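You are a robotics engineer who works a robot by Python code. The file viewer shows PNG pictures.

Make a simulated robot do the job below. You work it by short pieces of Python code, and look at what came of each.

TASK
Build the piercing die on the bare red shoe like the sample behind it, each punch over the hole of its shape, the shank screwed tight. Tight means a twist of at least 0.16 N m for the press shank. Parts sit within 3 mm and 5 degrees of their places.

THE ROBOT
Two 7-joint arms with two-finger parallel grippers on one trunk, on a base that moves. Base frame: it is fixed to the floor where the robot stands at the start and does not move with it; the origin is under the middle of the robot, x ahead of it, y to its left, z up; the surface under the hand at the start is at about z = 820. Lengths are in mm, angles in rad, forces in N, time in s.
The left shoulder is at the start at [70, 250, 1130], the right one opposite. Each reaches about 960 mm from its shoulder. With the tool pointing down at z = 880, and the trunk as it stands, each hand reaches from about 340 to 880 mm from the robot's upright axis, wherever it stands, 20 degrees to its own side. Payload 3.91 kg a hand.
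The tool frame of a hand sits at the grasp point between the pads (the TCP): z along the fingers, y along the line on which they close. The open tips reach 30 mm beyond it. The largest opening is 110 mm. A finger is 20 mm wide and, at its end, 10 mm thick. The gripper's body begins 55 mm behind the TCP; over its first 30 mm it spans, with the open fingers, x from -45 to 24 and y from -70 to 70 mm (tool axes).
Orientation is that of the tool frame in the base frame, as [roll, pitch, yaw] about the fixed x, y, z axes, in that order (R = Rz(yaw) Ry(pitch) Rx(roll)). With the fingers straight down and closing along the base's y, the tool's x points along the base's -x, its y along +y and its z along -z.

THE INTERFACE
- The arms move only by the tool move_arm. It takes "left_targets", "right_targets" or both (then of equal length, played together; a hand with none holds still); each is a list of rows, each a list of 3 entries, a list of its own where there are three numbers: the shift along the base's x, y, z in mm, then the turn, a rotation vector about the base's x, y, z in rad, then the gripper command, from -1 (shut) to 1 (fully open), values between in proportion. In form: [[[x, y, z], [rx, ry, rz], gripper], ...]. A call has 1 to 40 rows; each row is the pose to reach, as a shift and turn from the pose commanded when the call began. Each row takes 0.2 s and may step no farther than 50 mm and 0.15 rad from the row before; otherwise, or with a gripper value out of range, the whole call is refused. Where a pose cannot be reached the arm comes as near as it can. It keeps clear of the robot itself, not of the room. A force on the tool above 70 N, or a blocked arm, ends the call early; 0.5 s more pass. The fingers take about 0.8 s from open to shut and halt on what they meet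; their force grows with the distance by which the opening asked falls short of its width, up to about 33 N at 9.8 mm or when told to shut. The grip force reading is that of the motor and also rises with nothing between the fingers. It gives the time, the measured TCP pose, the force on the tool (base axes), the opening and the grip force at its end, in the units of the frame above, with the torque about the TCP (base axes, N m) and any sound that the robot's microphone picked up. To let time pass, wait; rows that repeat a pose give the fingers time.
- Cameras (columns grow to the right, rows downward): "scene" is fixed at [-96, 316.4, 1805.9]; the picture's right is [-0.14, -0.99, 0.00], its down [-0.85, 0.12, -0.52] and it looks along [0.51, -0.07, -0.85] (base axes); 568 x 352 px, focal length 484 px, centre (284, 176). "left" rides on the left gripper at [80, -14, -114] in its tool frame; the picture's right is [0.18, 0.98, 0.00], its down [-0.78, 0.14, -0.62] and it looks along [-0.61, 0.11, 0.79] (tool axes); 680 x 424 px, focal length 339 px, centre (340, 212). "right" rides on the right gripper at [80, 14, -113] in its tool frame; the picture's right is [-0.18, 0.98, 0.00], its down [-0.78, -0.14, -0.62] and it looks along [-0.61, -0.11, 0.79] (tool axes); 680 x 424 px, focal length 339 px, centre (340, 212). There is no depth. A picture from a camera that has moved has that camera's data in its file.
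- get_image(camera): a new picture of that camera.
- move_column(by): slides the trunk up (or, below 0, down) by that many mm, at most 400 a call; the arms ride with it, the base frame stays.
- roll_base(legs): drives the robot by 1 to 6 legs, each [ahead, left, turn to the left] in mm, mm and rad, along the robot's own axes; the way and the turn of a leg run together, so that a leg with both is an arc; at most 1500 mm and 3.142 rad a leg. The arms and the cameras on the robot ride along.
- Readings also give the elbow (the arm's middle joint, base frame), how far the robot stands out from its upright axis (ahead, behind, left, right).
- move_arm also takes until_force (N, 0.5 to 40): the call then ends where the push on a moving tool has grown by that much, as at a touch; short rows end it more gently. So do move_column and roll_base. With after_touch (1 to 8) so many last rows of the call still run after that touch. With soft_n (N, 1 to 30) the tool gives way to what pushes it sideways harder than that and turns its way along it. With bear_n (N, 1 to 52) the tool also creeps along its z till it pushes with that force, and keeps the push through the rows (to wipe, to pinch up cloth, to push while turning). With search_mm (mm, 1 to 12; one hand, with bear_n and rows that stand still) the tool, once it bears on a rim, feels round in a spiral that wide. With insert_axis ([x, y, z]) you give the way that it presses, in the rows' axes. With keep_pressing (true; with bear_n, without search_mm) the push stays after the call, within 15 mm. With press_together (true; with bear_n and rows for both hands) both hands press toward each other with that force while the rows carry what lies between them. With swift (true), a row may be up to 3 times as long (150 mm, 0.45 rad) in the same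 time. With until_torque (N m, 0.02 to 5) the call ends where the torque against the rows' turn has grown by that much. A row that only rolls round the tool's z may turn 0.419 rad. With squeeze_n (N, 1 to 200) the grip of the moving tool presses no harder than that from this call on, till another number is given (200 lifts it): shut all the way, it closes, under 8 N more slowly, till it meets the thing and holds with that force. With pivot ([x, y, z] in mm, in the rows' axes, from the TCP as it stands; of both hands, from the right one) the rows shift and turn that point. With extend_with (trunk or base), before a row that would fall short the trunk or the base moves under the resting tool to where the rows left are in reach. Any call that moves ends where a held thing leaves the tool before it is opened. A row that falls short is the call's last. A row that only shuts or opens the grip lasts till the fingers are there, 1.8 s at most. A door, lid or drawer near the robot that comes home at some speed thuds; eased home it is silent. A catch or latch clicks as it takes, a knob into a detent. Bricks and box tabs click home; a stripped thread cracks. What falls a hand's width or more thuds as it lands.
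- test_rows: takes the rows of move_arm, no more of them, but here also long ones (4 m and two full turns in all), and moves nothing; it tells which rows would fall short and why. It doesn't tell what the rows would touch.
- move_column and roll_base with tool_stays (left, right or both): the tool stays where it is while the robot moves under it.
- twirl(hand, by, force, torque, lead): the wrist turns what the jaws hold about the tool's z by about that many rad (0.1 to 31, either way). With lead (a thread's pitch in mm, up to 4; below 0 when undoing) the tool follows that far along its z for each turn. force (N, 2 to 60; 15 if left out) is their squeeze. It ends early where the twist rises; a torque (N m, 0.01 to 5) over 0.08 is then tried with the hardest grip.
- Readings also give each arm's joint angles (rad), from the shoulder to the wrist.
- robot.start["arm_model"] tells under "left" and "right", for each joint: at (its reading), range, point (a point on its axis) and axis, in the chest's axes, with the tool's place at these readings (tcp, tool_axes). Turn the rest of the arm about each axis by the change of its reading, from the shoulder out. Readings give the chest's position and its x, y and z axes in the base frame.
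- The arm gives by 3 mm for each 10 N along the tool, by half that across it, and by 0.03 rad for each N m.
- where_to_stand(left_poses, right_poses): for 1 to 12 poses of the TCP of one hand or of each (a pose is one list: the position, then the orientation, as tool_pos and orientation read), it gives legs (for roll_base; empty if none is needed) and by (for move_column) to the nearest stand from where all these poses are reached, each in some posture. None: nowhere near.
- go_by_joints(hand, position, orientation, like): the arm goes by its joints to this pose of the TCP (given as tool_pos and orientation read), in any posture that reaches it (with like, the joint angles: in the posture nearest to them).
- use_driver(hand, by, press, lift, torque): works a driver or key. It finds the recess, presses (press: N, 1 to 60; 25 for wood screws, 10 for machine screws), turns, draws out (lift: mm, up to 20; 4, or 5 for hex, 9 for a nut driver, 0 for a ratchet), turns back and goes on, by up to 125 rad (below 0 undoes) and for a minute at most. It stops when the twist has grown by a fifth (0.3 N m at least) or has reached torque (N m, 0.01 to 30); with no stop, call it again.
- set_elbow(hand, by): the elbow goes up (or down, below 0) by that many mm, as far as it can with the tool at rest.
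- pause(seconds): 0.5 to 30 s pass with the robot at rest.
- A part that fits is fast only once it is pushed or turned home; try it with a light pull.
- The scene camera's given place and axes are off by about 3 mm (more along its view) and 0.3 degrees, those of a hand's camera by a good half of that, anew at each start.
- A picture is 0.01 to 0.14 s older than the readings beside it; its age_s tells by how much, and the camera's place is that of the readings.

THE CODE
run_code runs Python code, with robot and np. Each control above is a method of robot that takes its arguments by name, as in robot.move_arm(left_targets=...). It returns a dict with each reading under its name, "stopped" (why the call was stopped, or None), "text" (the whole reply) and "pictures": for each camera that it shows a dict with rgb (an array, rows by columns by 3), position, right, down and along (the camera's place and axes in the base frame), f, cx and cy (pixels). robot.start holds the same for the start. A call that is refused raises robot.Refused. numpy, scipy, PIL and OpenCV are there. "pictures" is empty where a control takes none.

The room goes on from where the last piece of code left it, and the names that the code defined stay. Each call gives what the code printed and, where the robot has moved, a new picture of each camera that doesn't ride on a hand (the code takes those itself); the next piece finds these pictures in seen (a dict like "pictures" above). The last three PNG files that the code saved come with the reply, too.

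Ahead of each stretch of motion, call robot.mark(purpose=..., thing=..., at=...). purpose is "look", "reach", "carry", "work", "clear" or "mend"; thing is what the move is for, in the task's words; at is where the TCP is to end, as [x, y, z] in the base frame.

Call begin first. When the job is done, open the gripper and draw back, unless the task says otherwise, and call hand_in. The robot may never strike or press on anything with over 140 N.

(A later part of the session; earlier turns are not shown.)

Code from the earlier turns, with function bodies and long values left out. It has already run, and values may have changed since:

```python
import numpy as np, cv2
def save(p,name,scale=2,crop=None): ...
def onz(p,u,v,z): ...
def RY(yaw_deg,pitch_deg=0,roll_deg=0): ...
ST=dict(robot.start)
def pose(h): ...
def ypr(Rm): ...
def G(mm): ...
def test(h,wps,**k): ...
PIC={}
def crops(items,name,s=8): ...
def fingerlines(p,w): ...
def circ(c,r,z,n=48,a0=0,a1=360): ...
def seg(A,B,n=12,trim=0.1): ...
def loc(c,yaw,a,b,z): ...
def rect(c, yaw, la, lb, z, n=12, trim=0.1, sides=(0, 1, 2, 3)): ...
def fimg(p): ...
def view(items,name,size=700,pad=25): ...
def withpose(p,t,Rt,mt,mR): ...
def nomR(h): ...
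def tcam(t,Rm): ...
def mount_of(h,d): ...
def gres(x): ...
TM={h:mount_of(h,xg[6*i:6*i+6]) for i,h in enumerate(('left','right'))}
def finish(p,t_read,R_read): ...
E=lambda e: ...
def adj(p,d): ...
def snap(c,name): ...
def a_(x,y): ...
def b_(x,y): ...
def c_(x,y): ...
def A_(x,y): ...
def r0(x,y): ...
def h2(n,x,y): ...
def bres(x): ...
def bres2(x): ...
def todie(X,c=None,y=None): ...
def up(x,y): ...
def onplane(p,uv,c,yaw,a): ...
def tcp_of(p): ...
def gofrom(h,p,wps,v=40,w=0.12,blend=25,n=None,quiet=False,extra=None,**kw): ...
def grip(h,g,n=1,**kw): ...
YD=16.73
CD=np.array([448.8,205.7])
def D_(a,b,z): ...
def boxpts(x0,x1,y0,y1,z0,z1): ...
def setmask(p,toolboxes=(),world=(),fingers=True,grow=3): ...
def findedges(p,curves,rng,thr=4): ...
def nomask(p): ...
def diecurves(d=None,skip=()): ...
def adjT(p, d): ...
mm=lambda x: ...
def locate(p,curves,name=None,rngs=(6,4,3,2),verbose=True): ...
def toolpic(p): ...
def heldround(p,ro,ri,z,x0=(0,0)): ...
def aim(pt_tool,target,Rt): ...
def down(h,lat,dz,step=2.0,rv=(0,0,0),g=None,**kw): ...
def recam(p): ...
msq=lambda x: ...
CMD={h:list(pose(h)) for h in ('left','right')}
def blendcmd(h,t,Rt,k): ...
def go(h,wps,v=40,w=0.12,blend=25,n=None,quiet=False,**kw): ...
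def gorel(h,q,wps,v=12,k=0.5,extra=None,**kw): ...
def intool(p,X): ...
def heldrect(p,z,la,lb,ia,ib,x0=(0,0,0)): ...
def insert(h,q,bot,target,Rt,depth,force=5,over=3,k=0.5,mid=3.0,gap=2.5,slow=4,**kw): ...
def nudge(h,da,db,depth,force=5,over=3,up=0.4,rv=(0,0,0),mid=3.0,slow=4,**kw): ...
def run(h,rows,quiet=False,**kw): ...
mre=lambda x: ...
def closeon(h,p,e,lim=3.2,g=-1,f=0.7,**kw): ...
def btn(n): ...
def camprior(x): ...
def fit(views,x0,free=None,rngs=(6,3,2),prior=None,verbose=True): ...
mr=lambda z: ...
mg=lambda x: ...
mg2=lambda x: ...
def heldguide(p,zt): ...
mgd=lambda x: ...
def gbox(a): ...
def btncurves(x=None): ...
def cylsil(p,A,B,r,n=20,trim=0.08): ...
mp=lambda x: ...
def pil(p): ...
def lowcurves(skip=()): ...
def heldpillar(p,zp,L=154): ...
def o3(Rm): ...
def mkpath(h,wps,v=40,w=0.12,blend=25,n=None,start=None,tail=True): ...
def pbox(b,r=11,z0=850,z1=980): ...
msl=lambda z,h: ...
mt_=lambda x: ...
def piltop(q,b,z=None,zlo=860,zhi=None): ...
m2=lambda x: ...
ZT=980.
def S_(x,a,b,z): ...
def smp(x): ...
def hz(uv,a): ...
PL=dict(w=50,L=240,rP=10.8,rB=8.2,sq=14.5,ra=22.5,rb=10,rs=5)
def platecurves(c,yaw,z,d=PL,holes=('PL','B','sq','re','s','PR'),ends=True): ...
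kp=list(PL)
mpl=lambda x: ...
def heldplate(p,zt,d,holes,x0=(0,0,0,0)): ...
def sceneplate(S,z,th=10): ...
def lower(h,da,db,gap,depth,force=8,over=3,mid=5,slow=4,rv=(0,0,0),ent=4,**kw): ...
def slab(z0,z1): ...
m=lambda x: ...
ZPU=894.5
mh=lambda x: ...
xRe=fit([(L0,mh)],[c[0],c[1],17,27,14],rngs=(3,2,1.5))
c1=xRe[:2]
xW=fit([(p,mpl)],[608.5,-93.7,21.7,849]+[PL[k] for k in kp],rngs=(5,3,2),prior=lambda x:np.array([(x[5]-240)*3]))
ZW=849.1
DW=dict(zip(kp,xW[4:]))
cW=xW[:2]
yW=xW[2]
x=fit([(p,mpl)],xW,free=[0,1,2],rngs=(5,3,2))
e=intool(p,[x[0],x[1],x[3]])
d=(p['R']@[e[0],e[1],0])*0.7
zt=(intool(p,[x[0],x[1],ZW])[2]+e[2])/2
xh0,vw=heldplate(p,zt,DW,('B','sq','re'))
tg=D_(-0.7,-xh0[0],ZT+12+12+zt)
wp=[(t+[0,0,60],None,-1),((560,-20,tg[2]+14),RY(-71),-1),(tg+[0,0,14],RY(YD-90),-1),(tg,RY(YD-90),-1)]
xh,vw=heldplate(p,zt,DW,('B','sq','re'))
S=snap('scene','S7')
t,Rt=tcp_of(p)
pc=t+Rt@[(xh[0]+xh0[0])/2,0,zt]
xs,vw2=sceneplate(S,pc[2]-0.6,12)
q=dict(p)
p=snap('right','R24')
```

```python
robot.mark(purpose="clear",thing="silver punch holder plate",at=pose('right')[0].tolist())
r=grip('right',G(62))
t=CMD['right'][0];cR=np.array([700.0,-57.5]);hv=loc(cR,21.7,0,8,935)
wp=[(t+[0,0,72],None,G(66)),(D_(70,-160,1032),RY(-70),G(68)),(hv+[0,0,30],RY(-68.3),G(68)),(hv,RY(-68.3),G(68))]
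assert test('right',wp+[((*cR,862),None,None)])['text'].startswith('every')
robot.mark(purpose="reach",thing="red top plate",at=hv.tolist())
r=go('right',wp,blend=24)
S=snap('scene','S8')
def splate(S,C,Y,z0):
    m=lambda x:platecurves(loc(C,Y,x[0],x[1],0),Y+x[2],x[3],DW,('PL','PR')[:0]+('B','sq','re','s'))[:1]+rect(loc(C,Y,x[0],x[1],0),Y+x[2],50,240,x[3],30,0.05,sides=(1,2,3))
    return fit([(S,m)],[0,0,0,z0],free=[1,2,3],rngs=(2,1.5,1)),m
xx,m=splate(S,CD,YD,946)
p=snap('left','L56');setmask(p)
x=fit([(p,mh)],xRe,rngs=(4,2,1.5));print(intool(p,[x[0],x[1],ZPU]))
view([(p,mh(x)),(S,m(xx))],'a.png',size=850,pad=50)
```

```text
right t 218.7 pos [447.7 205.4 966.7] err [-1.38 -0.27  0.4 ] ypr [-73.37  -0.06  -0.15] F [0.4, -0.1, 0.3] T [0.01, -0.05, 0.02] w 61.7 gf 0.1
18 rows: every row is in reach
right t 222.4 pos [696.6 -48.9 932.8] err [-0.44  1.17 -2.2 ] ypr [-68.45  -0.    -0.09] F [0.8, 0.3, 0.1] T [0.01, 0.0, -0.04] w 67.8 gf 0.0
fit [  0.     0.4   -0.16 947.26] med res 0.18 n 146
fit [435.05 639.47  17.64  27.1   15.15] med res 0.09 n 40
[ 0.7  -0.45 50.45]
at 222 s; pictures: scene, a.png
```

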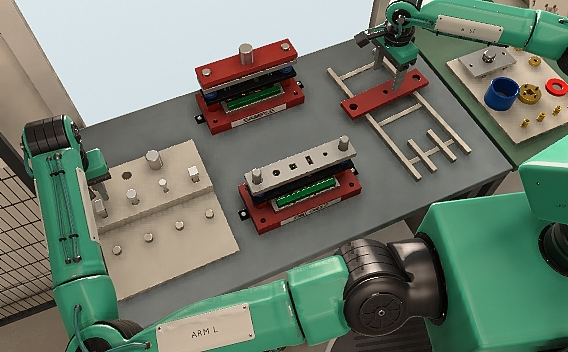

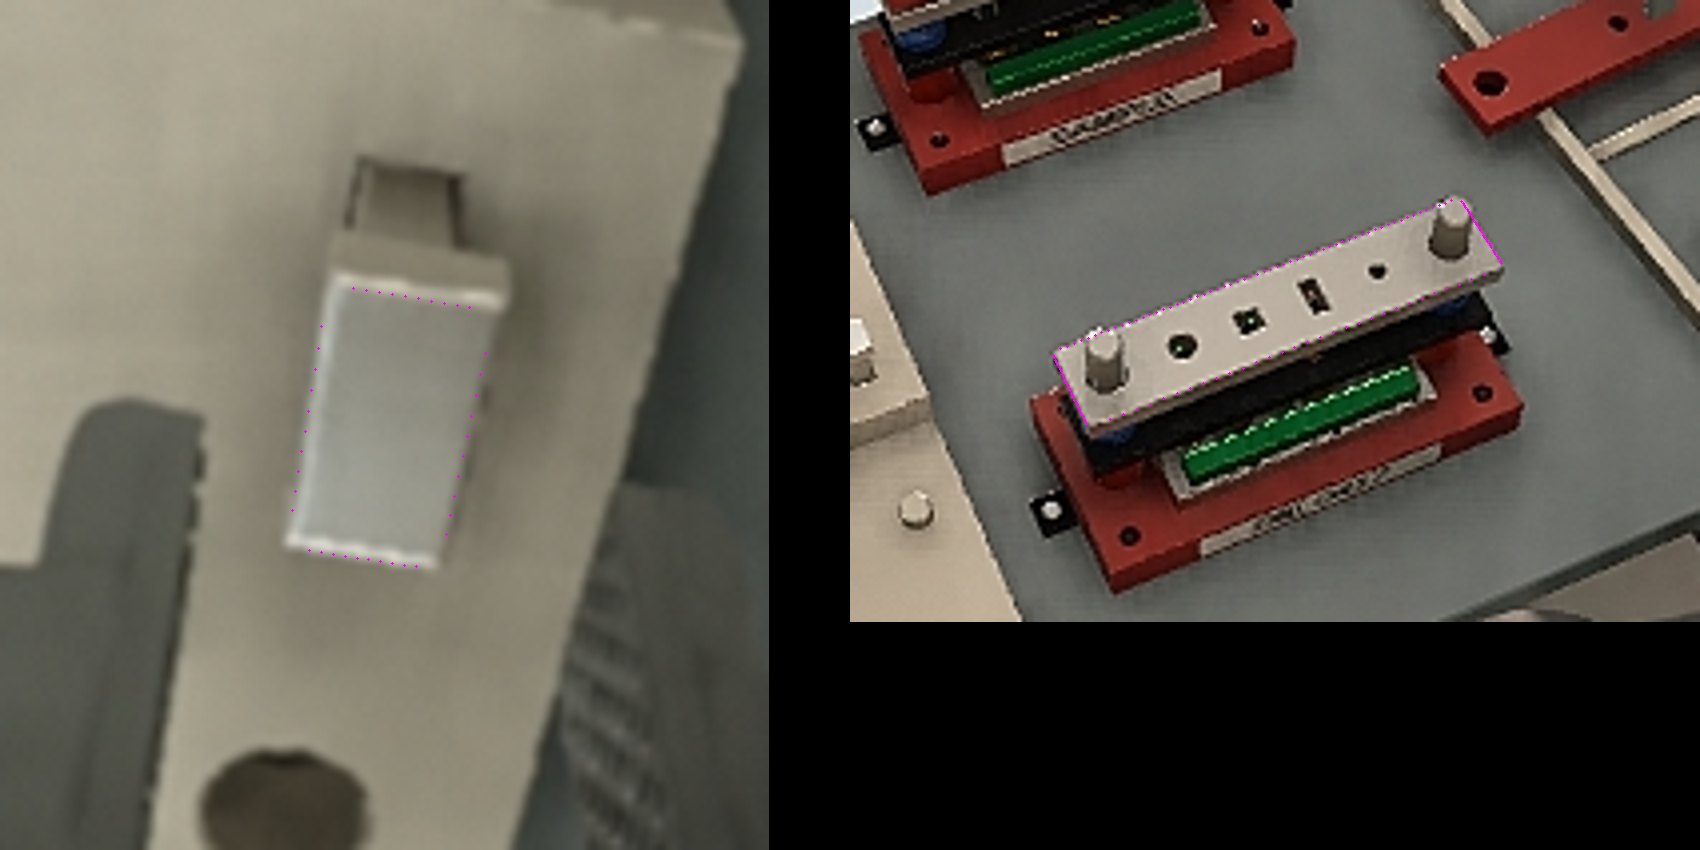

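```python
robot.mark(purpose="reach",thing="oblong punch",at=[x[0],x[1],ZPU+20])
r=gorel('left',p,[((x[0]-0.3,x[1],ZPU+20),RY(x[2]),G(28))],v=15,k=0.5)
p=snap('left','L57');setmask(p)
x=fit([(p,mh)],x,rngs=(4,2,1.5));e=intool(p,[x[0],x[1],ZPU]);print(e)
assert abs(x[3]-27)<1.5 and abs(x[4]-15)<1.5
r=closeon('left',p,e)
p=snap('left','L58');zt=(intool(p,[x[0],x[1],ZPU])[2]+e[2])/2;print('top in tool',zt)
assert 12<ST['left_grip_width']<17
ZH=947.3;LP=62.5
t=CMD['left'][0];tg=D_(0,-19,ZH+10+LP+zt)
wp=[(t+[0,0,75],None,-1),(D_(0,200,1082),RY(YD),-1),(tg+[0,0,42],RY(YD),-1),(tg,RY(YD),-1)]
assert test('left',wp+[(D_(0,-19,972),None,-1)])['text'].startswith('every')
robot.mark(purpose="carry",thing="oblong punch",at=D_(0,-19,979).tolist())
r=go('left',wp,blend=24)
p=snap('left','L59');save(p,'l.png',2);save(p,'a.png',8,(290,80,400,210))
```

```text
left t 223.4 pos [434.6 640.5 913.9] err [-0.41  0.82 -0.61] ypr [17.51 -0.11 -0.26] F [0.1, -0.4, 0.0] T [-0.02, 0.0, -0.01] w 28.9 gf 0.1
fit [435.34 640.14  16.54  27.42  14.83] med res 0.12 n 40
[-0.68 -0.8  19.93]
left t 224.0 pos [434.7 640.4 914.1] err [-0.42  1.13 -0.32] ypr [17.51  0.06  0.21] F [-0.1, -0.3, 0.1] T [-0.02, -0.01, 0.01] w 15.5 gf 33.4
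top in tool 20.15921584365267
21 rows: every row is in reach
left t 228.1 pos [ 454.9  186.1 1040. ] err [ 0.63 -1.4   0.04] ypr [17.17  0.11 -0.09] F [-0.2, 0.6, -0.9] T [-0.02, -0.01, 0.02] w 15.5 gf 33.1
at 228 s; pictures: scene, l.png, a.png
```

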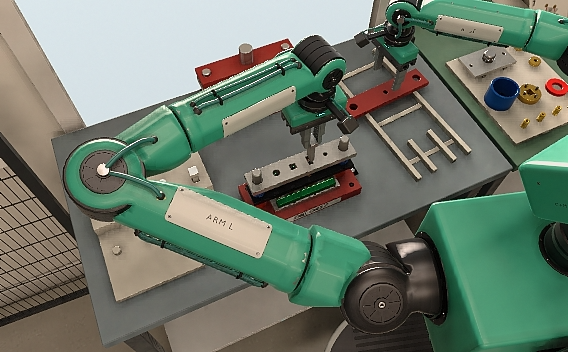

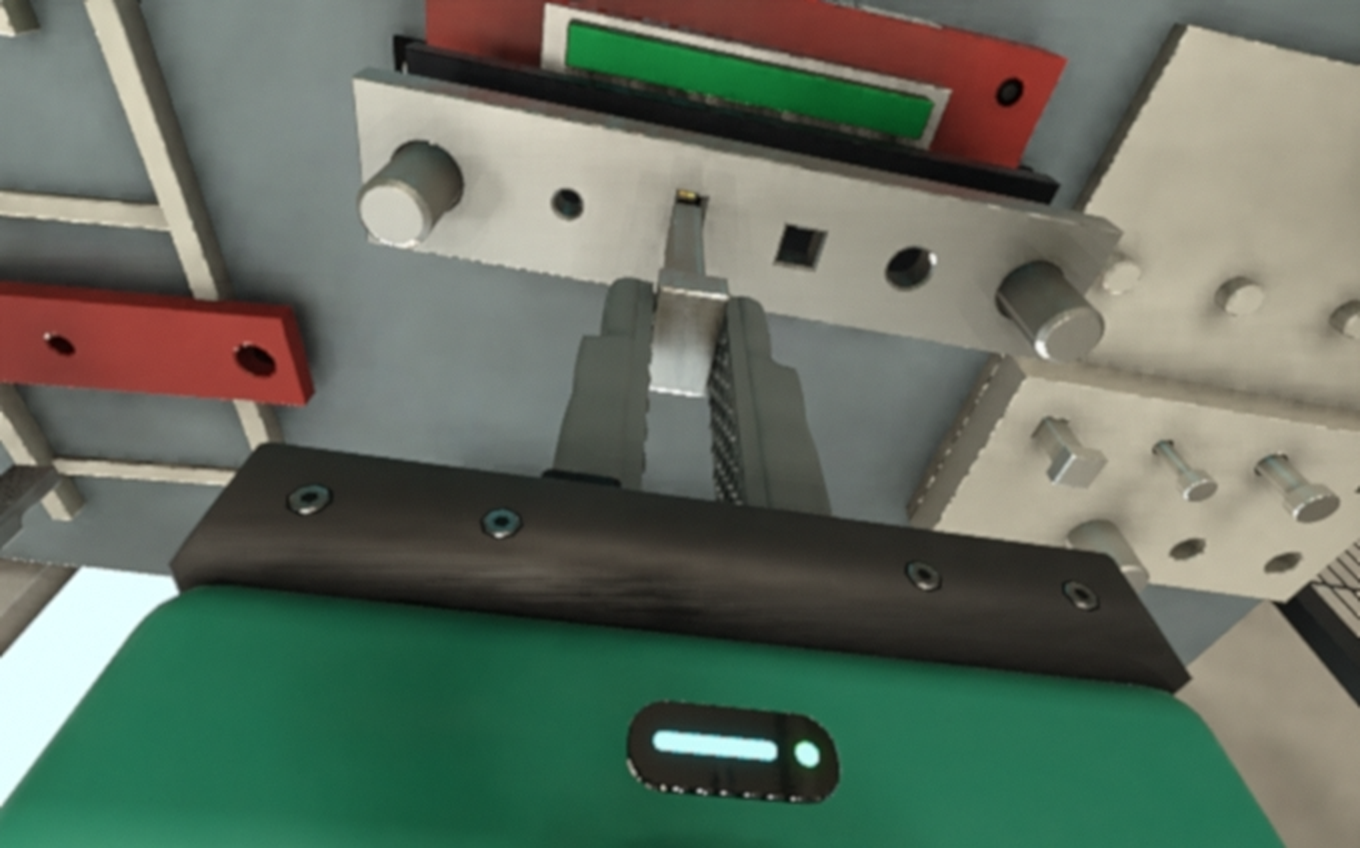

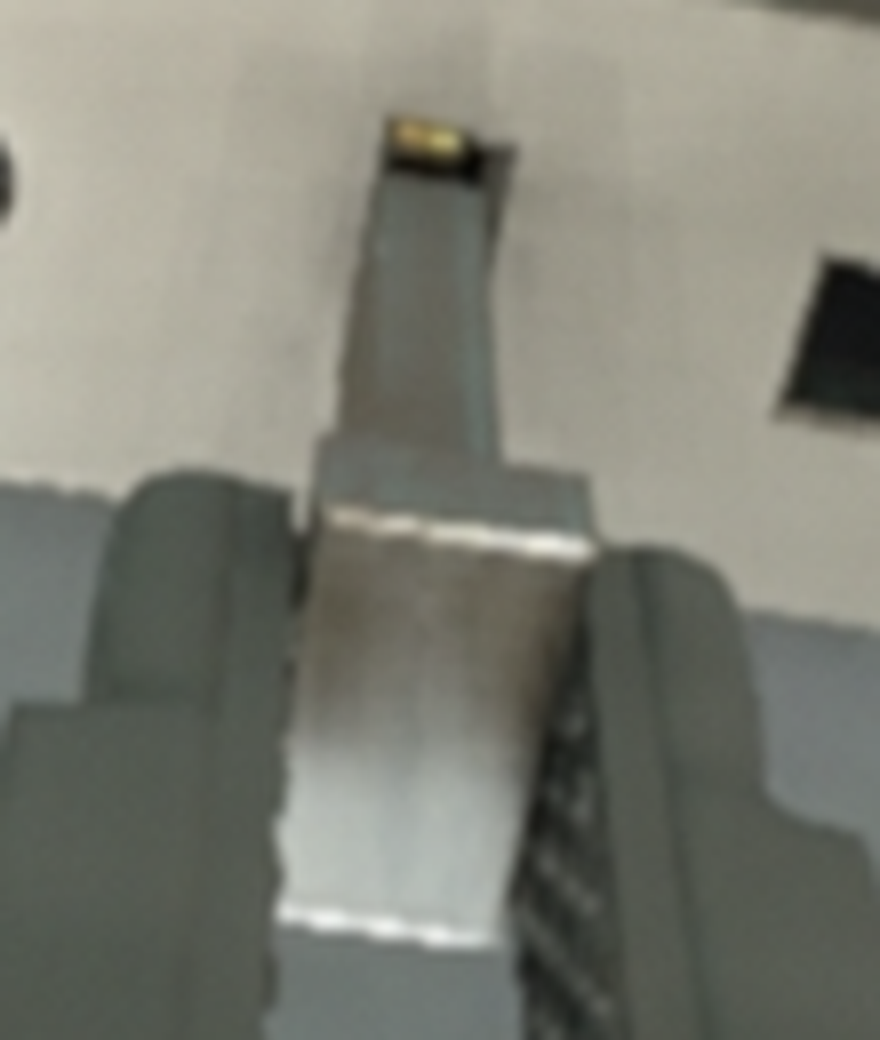

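```python
p=PIC['L59']
def tpt(p,u,v,z):
    c=tcam(*TM[p['cam']]);return onz(c,u,v,z)
print(tpt(p,347.5,146.3,zt),tpt(p,338.1,196.3,zt),tpt(p,344.4,102.3,zt+LP),tpt(p,338.2,101.5,zt+LP),tpt(p,350.3,103.2,zt+LP),tpt(p,346.5,136.8,zt+12))
HO=np.array([0,0.,0,ZH])
def holdercurves(x=None,holes=('B','sq','re','s')):
    x=HO if x is None else x
    return platecurves(D_(x[0],x[1],0),YD+x[2],x[3],DW,holes)
W4=[gbox(-32),slab(890,900),slab(935,947.5),pbox(100),pbox(-100)]
pa=dict(p);setmask(pa,[boxpts(-14,14,-8,8,zt,zt+LP)],world=W4)
pb=dict(p);setmask(pb,[boxpts(-14,14,-8,8,zt,zt+13),boxpts(-10,10,-4.5,4.5,zt,zt+LP)],world=[pbox(100,11,947),pbox(-100,11,947)],grow=2)
lc=lowcurves(skip=('PL','PR'))
xx=fit([(lambda x:adjT(pa,x),lambda x:lc),(lambda x:adjT(pb,x),lambda x:holdercurves(x[6:]))],np.r_[np.zeros(6),HO],prior=lambda x:np.r_[camprior(x),(x[9]-947)*0.5],rngs=(5,3,2))
q=adjT(pb,xx);q['tcp'],q['R']=tcp_of(q);print(todie(q['tcp'],CD,YD),ypr(q['R']))
view([(q,lc[:11]+holdercurves(xx[6:]))],'a.png',size=1700,pad=10)
```

```text
[13.72  0.41 20.16] [-13.97   1.11  20.16] [10.71  0.19 82.66] [10.52 -3.54 82.66] [10.81  3.76 82.66] [12.56  0.36 32.16]
fit [ -0.15  -0.08   0.6    0.     0.    -0.     0.34   0.16  -0.04 947.51] med res 0.22 n 263
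[  -0.19  -20.42 1041.1 ] [17.16  0.06 -0.1 ]
at 228 s; pictures: a.png
```

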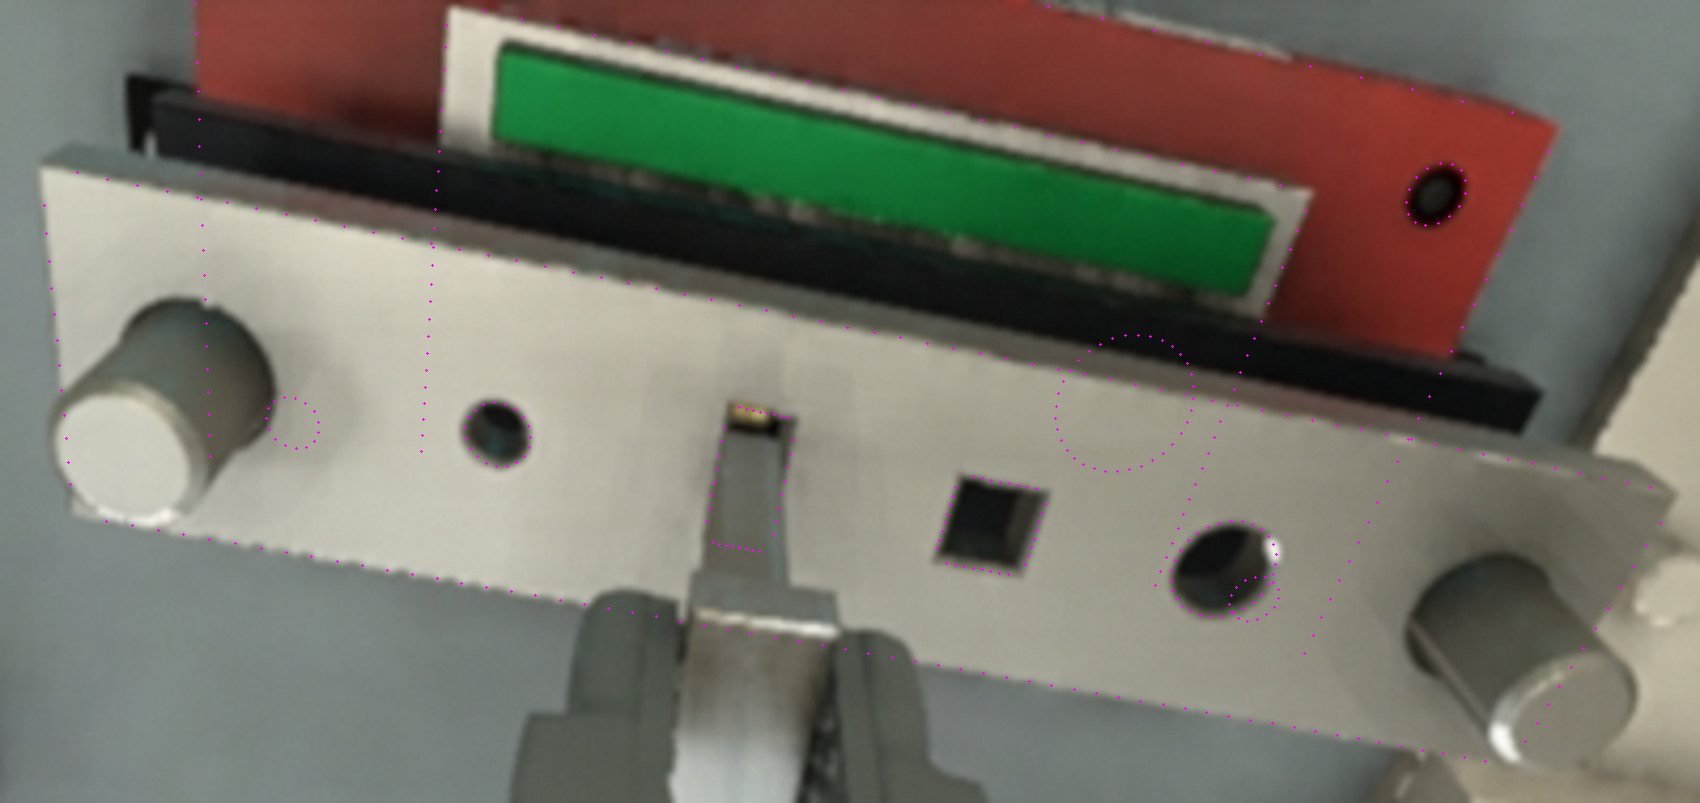

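```python
HO=xx[6:].copy();ZH=HO[3]
def lochold(p,toolboxes,holes=('B','sq','re','s'),extra=(),name=None):
    pa=dict(p);setmask(pa,toolboxes,world=W4)
    pb=dict(p);setmask(pb,toolboxes,world=[pbox(100,11,947),pbox(-100,11,947)]+list(extra),grow=2)
    hc=holdercurves(HO,holes)
    x=fit([(lambda x:adjT(pb,x),lambda x:hc)],np.zeros(6),prior=camprior,rngs=(5,3,2),verbose=False)
    q=adjT(pb,x);q['tcp'],q['R']=tcp_of(q);print('loc d',x[:3],'tcp',todie(q['tcp'],CD,YD),ypr(q['R']),fit.last)
    if name: view([(q,hc)],name,size=1500,pad=10)
    return q
def H_(b,z=None): return loc(D_(HO[0],HO[1],0),YD+HO[2],0,b,ZH if z is None else z)
bot=np.array([0.4,0.1,zt+LP])
r,got=insert('left',q,bot,H_(-19),RY(YD+HO[2]),50.5,k=0.6,force=6,over=3,mid=5,slow=7)
p=snap('left','L60');q=lochold(p,[boxpts(-14,14,-8,8,zt,zt+13),boxpts(-10,10,-4.5,4.5,zt,zt+LP)],('B','sq','s'))
print('tip',todie(q['tcp']+q['R']@bot,CD,YD),'head top',(q['tcp']+q['R']@[0,0,zt])[2]);save(p,'a.png',5,(240,60,460,230))
```

```text
shift to entry [  0.66   0.91 -10.6 ] turn [ 0.05  0.02 -0.25]
left t 232.1 pos [455.5 188.  977.7] err [ 0.55 -0.37  2.04] ypr [16.71 -0.   -0.21] F [0.2, -2.1, 3.5] T [0.01, 0.02, -0.01] w 15.5 gf 32.9
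rows 19 went in about 51.7 of 50.5
loc d [ 0.45 -0.64  0.86] tcp [  1.2  -18.83 978.69] [16.72 -0.04 -0.18] (np.float64(0.28846492133649865), 173)
tip [  0.75 -18.99 896.03] head top 958.5343993916531
at 232 s; pictures: scene, a.png
```

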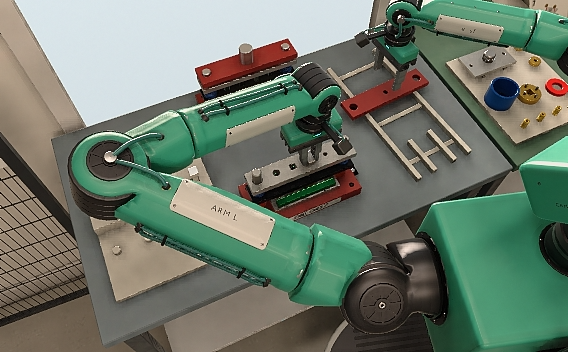

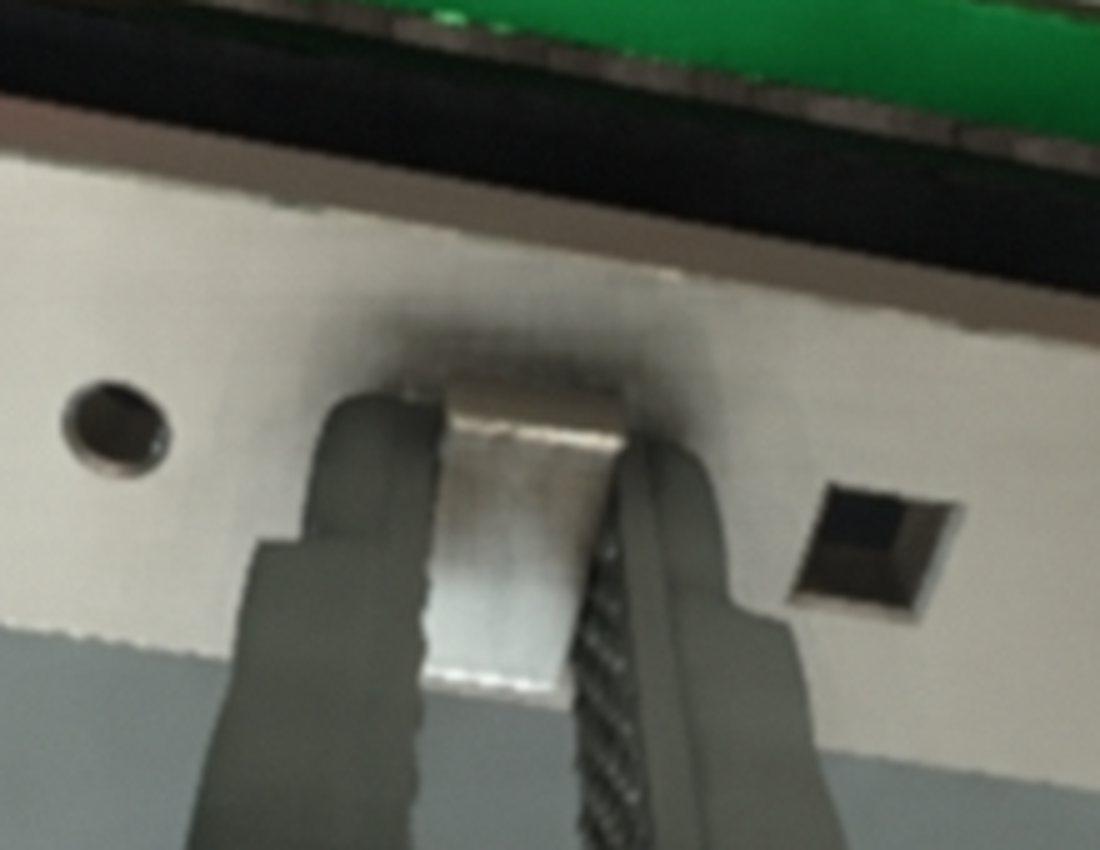

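```python
CMD['left'][0][2]-=0.15*2.04
robot.mark(purpose="clear",thing="oblong punch",at=pose('left')[0].tolist())
r=run('left',[[[0,0,2.5],[0,0,0],G(25)]])
t=CMD['left'][0];c1=np.array([495.4,438.7])
wp=[(t+[0,0,62],RY(YD),G(30)),(D_(0,150,1040),RY(YD),G(34)),((*c1,985),RY(YD),G(34)),((*c1,ZPU+20.5),RY(YD),G(34))]
assert test('left',wp,blend=22)['text'].startswith('every')
robot.mark(purpose="reach",thing="square punch",at=[*c1,ZPU+20.5])
r=go('left',wp,blend=22)
p=snap('left','L61');setmask(p)
x=fit([(p,mh)],[*c1,YD,20,20],rngs=(6,3,1.5));e=intool(p,[x[0],x[1],ZPU]);print(e)
view([(p,mh(x))],'a.png',size=850,pad=50)
```

```text
left t 232.8 pos [455.8 188.4 978.4] err [0.83 0.04 0.49] ypr [16.71 -0.11 -0.21] F [0.1, 0.8, 0.1] T [0.05, 0.01, 0.0] w 25.1 gf 0.2
15 rows: every row is in reach
left t 236.1 pos [493.9 439.2 913.6] err [-1.5  0.5 -1.4] ypr [16.88 -0.    0.32] F [0.3, -0.1, 0.4] T [0.0, -0.03, 0.02] w 34.0 gf 0.1
fit [495.47 439.37  17.11  20.15  18.65] med res 0.08 n 40
[-0.48 -0.67 20.03]
at 236 s; pictures: scene, a.png
```

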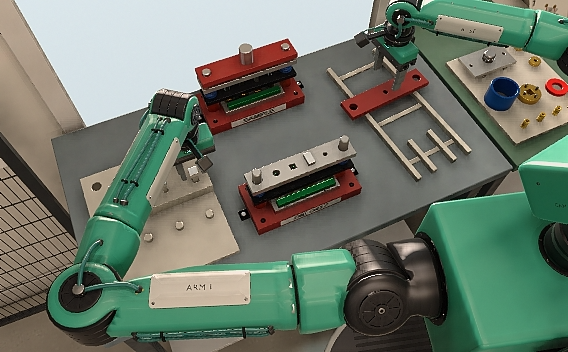

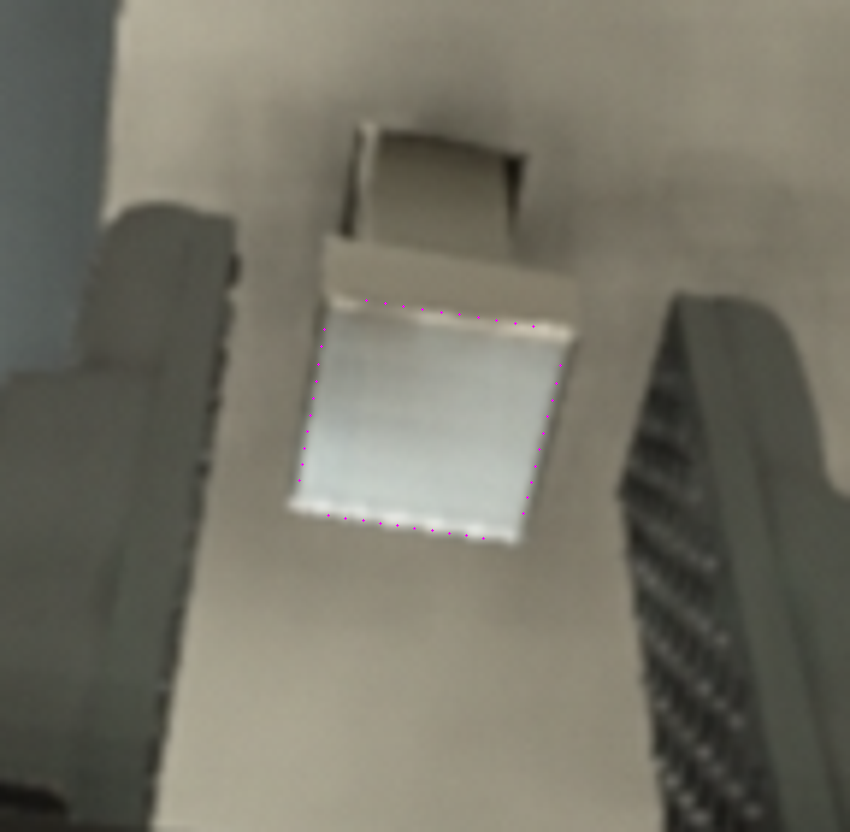

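```python
r=closeon('left',p,e)
p=snap('left','L62');zt=(intool(p,[x[0],x[1],ZPU])[2]+e[2])/2;print('top in tool',zt)
assert 16<ST['left_grip_width']<22
t=CMD['left'][0];tg=H_(19,ZH+10+LP+zt)
wp=[(t+[0,0,80],None,-1),(D_(0,170,1082),RY(YD),-1),(tg+[0,0,42],RY(YD),-1),(tg,RY(YD),-1)]
robot.mark(purpose="carry",thing="square punch",at=H_(19,979).tolist())
r=go('left',wp,blend=24)
p=snap('left','L63')
def hbox(b,la,lb): return np.concatenate(rect(H_(b),YD,la,lb,947,2,0)+rect(H_(b),YD,la,lb,959,2,0))
TB=[boxpts(-10,10,-10,10,zt,zt+13),boxpts(-6.5,6.5,-6.5,6.5,zt,zt+LP)]
q=lochold(p,TB,('B','sq','s'),[hbox(-19,28,16)],'b.png')
qt=toolpic(p);m=lambda x:[seg([x[0],-4,zt+LP],[x[0],4,zt+LP],10,0)]
xt=fit([(qt,m)],[6.6],rngs=(3,2,1.5));view([(qt,m(xt))],'a.png',size=800)
```

```text
left t 236.7 pos [495.4 438.4 914. ] err [-0.09  0.14 -0.96] ypr [16.88 -0.11  0.32] F [-0.6, 0.1, -0.4] T [0.01, -0.02, 0.0] w 19.3 gf 32.6
top in tool 20.164789585720754
left t 240.1 pos [ 442.9  225.5 1040.9] err [-0.72  1.34  0.72] ypr [16.88  0.    0.15] F [0.1, 0.9, -0.6] T [-0.01, -0.03, 0.0] w 19.3 gf 32.5
loc d [ 0.71 -0.04  0.74] tcp [   0.45   20.47 1041.7 ] [16.92 -0.06  0.05] (np.float64(0.17909139031149024), 182)
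fit [5.96] med res 0.05 n 10
at 240 s; pictures: scene, b.png, a.png
```

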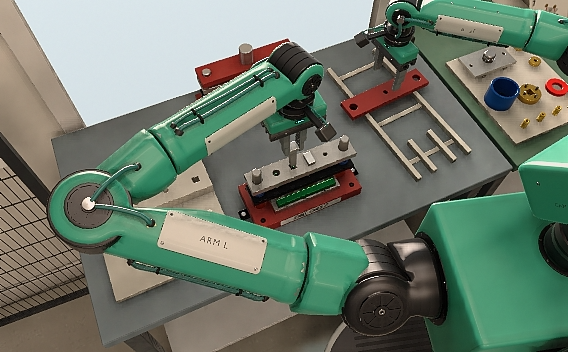

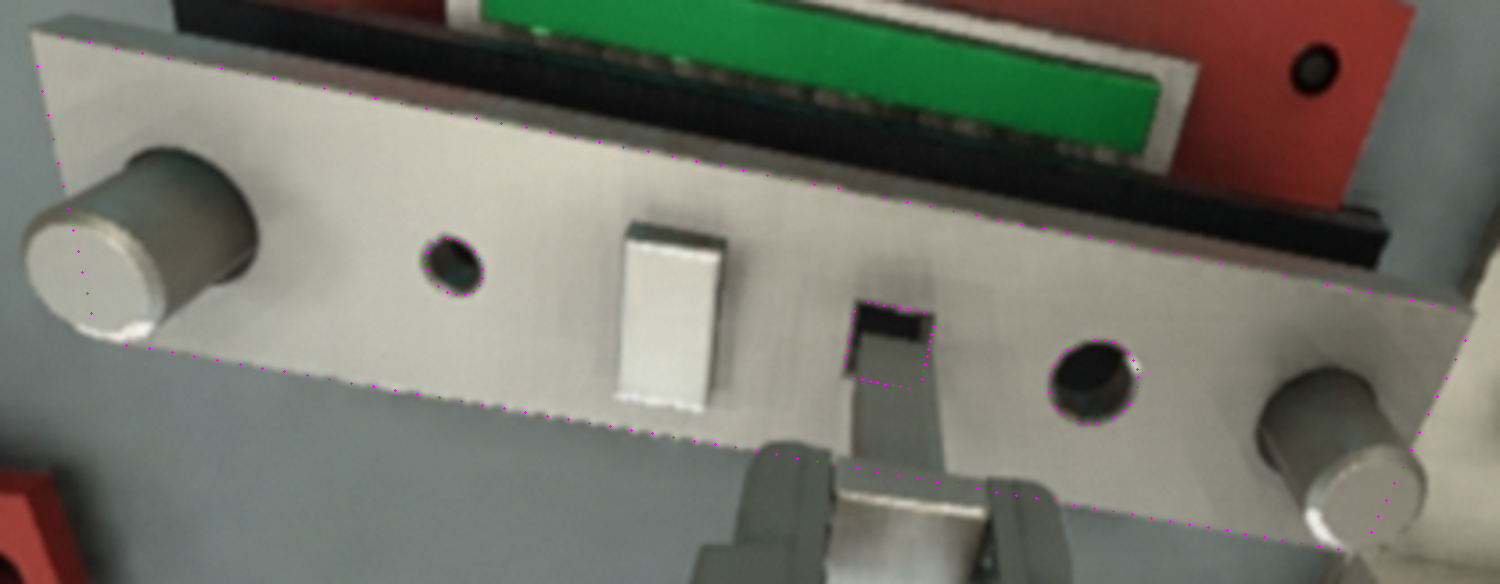

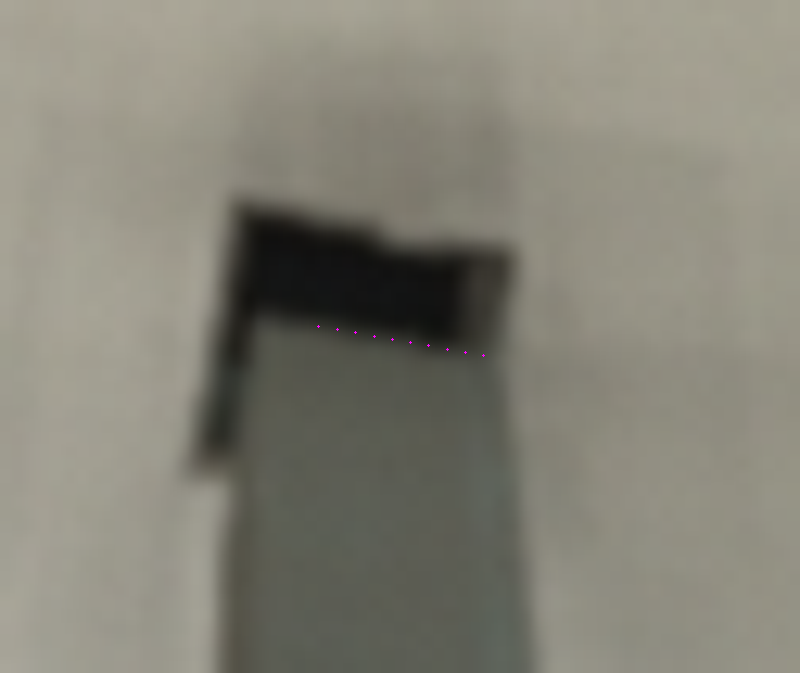

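```python
bot=np.array([xt[0]-6.15,0.1,zt+LP])
r,got=insert('left',q,bot,H_(19),RY(YD+HO[2]),51,k=0.6,force=6,over=1.5,mid=5,slow=7)
p=snap('left','L64');q=lochold(p,TB,('B','s'),[hbox(-19,28,16)])
print('tip',todie(q['tcp']+q['R']@bot,CD,YD),'head top',(q['tcp']+q['R']@[0,0,zt])[2]);save(p,'a.png',5,(240,60,460,230))
```

```text
shift to entry [ -0.45  -0.66 -11.07] turn [ 0.04 -0.05 -0.16]
left t 241.9 pos [ 443.2  223.3 1027. ] err [ 0.05 -0.24 50.37] ypr [16.82 -0.    0.49] F [0.0, -0.9, -0.3] T [0.01, 0.01, 0.02] w 19.3 gf 33.5
   > stopped in row 7 (left hand): the force on the tool changed by as much as was asked; the commanded pose now lies on the row's line, as far along as the tool got
rows 18 went in about 2.8 of 51.0
loc d [-0.03 -0.44  1.64] tcp [  -0.27   18.44 1029.16] [16.88 -0.04  0.43] (np.float64(0.23827422482118293), 165)
tip [ -0.13  19.16 946.5 ] head top 1008.9931711080208
at 242 s; pictures: scene, a.png
```

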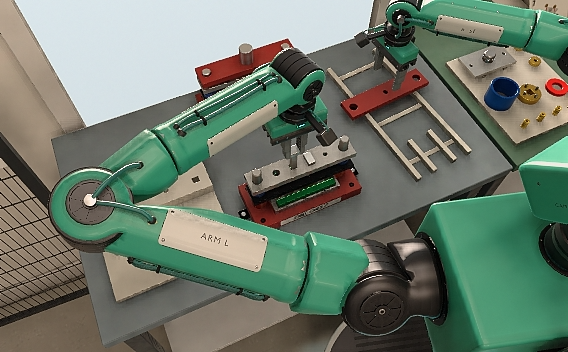

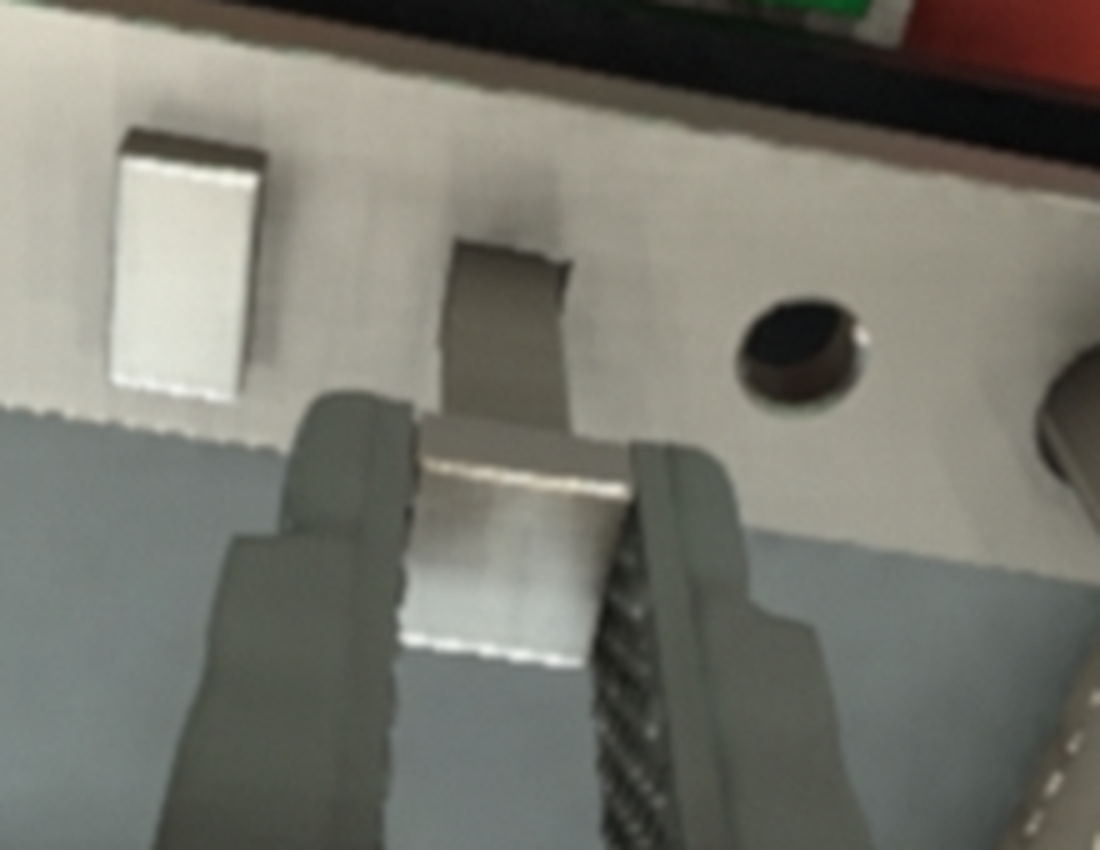

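```python
r,got=nudge('left',0.7,0.15,50,force=7,up=0.2,over=2,mid=5,slow=7)
p=snap('left','L65');q=lochold(p,TB,('B','s'),[hbox(-19,28,16)])
print('tip',todie(q['tcp']+q['R']@bot,CD,YD),'head top',(q['tcp']+q['R']@[0,0,zt])[2]);save(p,'a.png',5,(240,60,460,230))
```

```text
left t 246.4 pos [443.7 223.7 978.4] err [-0.09 -0.13  3.4 ] ypr [16.76  0.17 -0.09] F [1.0, 0.7, 0.5] T [0.07, 0.0, -0.01] w 19.3 gf 32.8
   > stopped in row 18 (left hand): the force on the tool changed by as much as was asked; the commanded pose now lies on the row's line, as far along as the tool got
sank 48.6 of 50.0
loc d [-0.05  0.22 -0.15] tcp [  0.65  19.14 978.67] [16.76  0.11 -0.07] (np.float64(0.25506866128426103), 151)
tip [  1.    19.14 896.01] head top 958.5102525265648
at 246 s; pictures: scene, a.png
```

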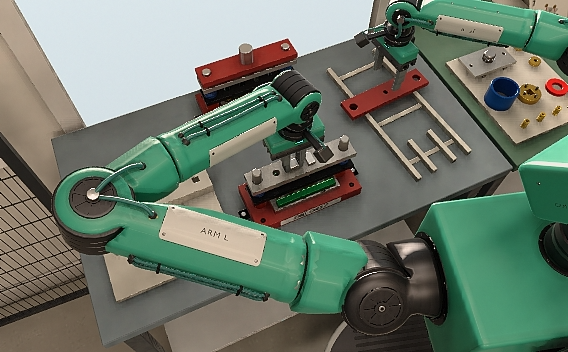

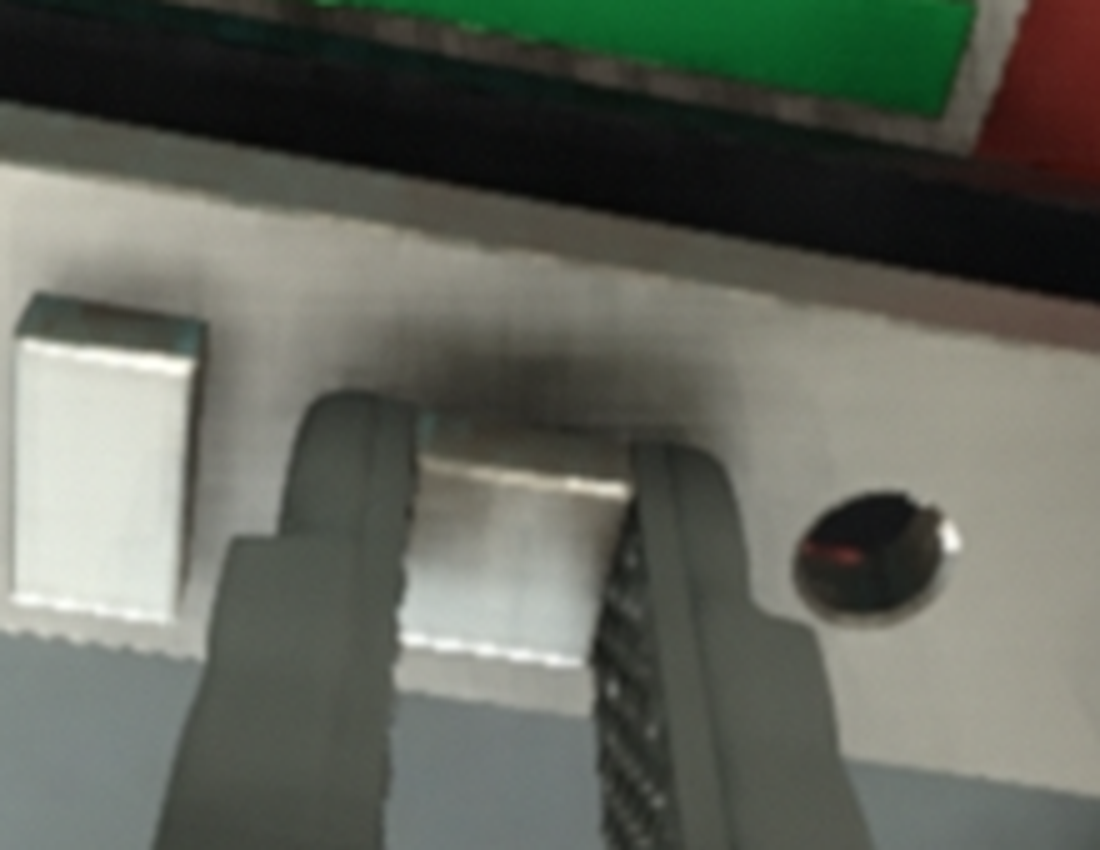

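```python
robot.mark(purpose="clear",thing="square punch",at=pose('left')[0].tolist())
r=grip('left',G(27))
YQ=YD-40
t=CMD['left'][0];c1=np.array([475.3,505.7])
wp=[(t+[0,0,62],RY(YD),G(30)),(D_(0,150,1040),RY(YD-15),G(30)),((*c1,985),RY(YQ),G(30)),((*c1,ZPU+21),RY(YQ),G(30))]
assert test('left',wp,blend=22)['text'].startswith('every')
robot.mark(purpose="reach",thing="small round punch",at=[*c1,ZPU+20.5])
r=go('left',wp,blend=22)
p=snap('left','L66');setmask(p)
mc=lambda x:[circ(x[:2],x[2],ZPU)]
x=fit([(p,mc)],[*c1,7.5],rngs=(6,3,1.5));e=intool(p,[x[0],x[1],ZPU]);print(e)
view([(p,mc(x))],'a.png',size=850,pad=50)
```

```text
left t 247.0 pos [443.5 223.7 978.4] err [-0.27 -0.11  0.  ] ypr [16.76  0.06 -0.09] F [0.3, 0.5, -0.2] T [0.02, 0.03, -0.04] w 27.0 gf 0.0
15 rows: every row is in reach
left t 250.3 pos [474.7 506.3 915.7] err [-0.6  0.6  0.2] ypr [-23.12  -0.    -0.15] F [-0.4, 0.4, 0.6] T [0.05, 0.0, 0.01] w 29.9 gf 0.0
fit [474.34 505.6    7.51] med res 0.21 n 46
[ 0.44 -1.01 21.28]
at 250 s; pictures: scene, a.png
```

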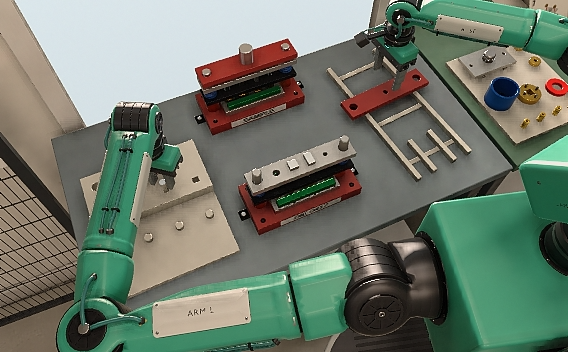

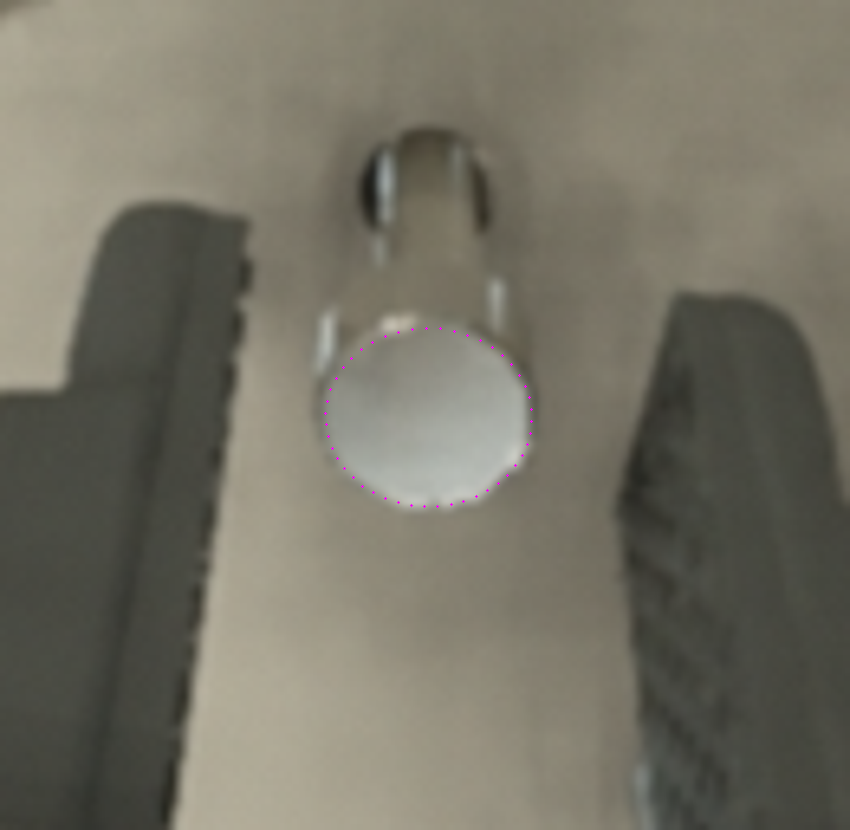

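```python
d=(p['R']@[0,e[1],0])*0.7
r=run('left',[[[d[0],d[1],-0.7],[0,0,0],-1]])
p=snap('left','L67');zt=(intool(p,[x[0],x[1],ZPU])[2]+e[2]-0.7)/2;print('top in tool',zt)
assert 12<ST['left_grip_width']<17
t=CMD['left'][0];tg=H_(-57,ZH+10+LP+zt)
wp=[(t+[0,0,80],None,-1),(D_(0,170,1082),RY(YQ),-1),(tg+[0,0,42],RY(YQ),-1),(tg,RY(YQ),-1)]
assert test('left',wp+[(D_(0,-57,972),None,-1)])['text'].startswith('every')
robot.mark(purpose="carry",thing="small round punch",at=H_(-57,979).tolist())
r=go('left',wp,blend=24)
p=snap('left','L68')
TB=[boxpts(-8,8,-8,8,zt,zt+13),boxpts(-4.5,4.5,-4.5,4.5,zt,zt+LP)]
q=lochold(p,TB,('B','s'),[hbox(-19,28,16),hbox(19,20,20)],'b.png')
qt=toolpic(p)
mt2=lambda r_:(lambda x:[circ(x[:2],r_,zt+LP-0.5,16,-65,50)]+cylsil(qt,[x[0],x[1],zt+LP-3],[x[0]*0.4,x[1]*0.4,zt+26],r_,10,0.02))
xt=fit([(qt,mt2(4.0))],[0,0],rngs=(3,2,1.5));xh,vw=heldround(p,7.5,0,zt);view([(qt,mt2(4.0)(xt)),vw],'a.png',size=800)
```

```text
left t 250.9 pos [474.5 507.7 915. ] err [-0.51  2.63  0.19] ypr [-23.12  -0.    -0.03] F [1.1, 0.4, 2.4] T [-0.01, -0.02, -0.02] w 14.5 gf 32.6
top in tool 20.906193510424345
19 rows: every row is in reach
left t 254.6 pos [ 466.7  151.7 1038.7] err [ 1.25  0.34 -2.22] ypr [-23.18  -0.11  -0.15] F [-0.7, 0.4, -0.1] T [-0.02, -0.03, -0.01] w 14.4 gf 32.7
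loc d [-0.25 -1.49  0.66] tcp [   1.48  -57.47 1040.58] [-23.08  -0.07  -0.16] (np.float64(0.2246315809000684), 117)
fit [ 1.66 -0.31] med res 0.22 n 35
fit [0.97 0.36 7.99 0.  ] med res 0.34 n 40
at 255 s; pictures: scene, b.png, a.png
```

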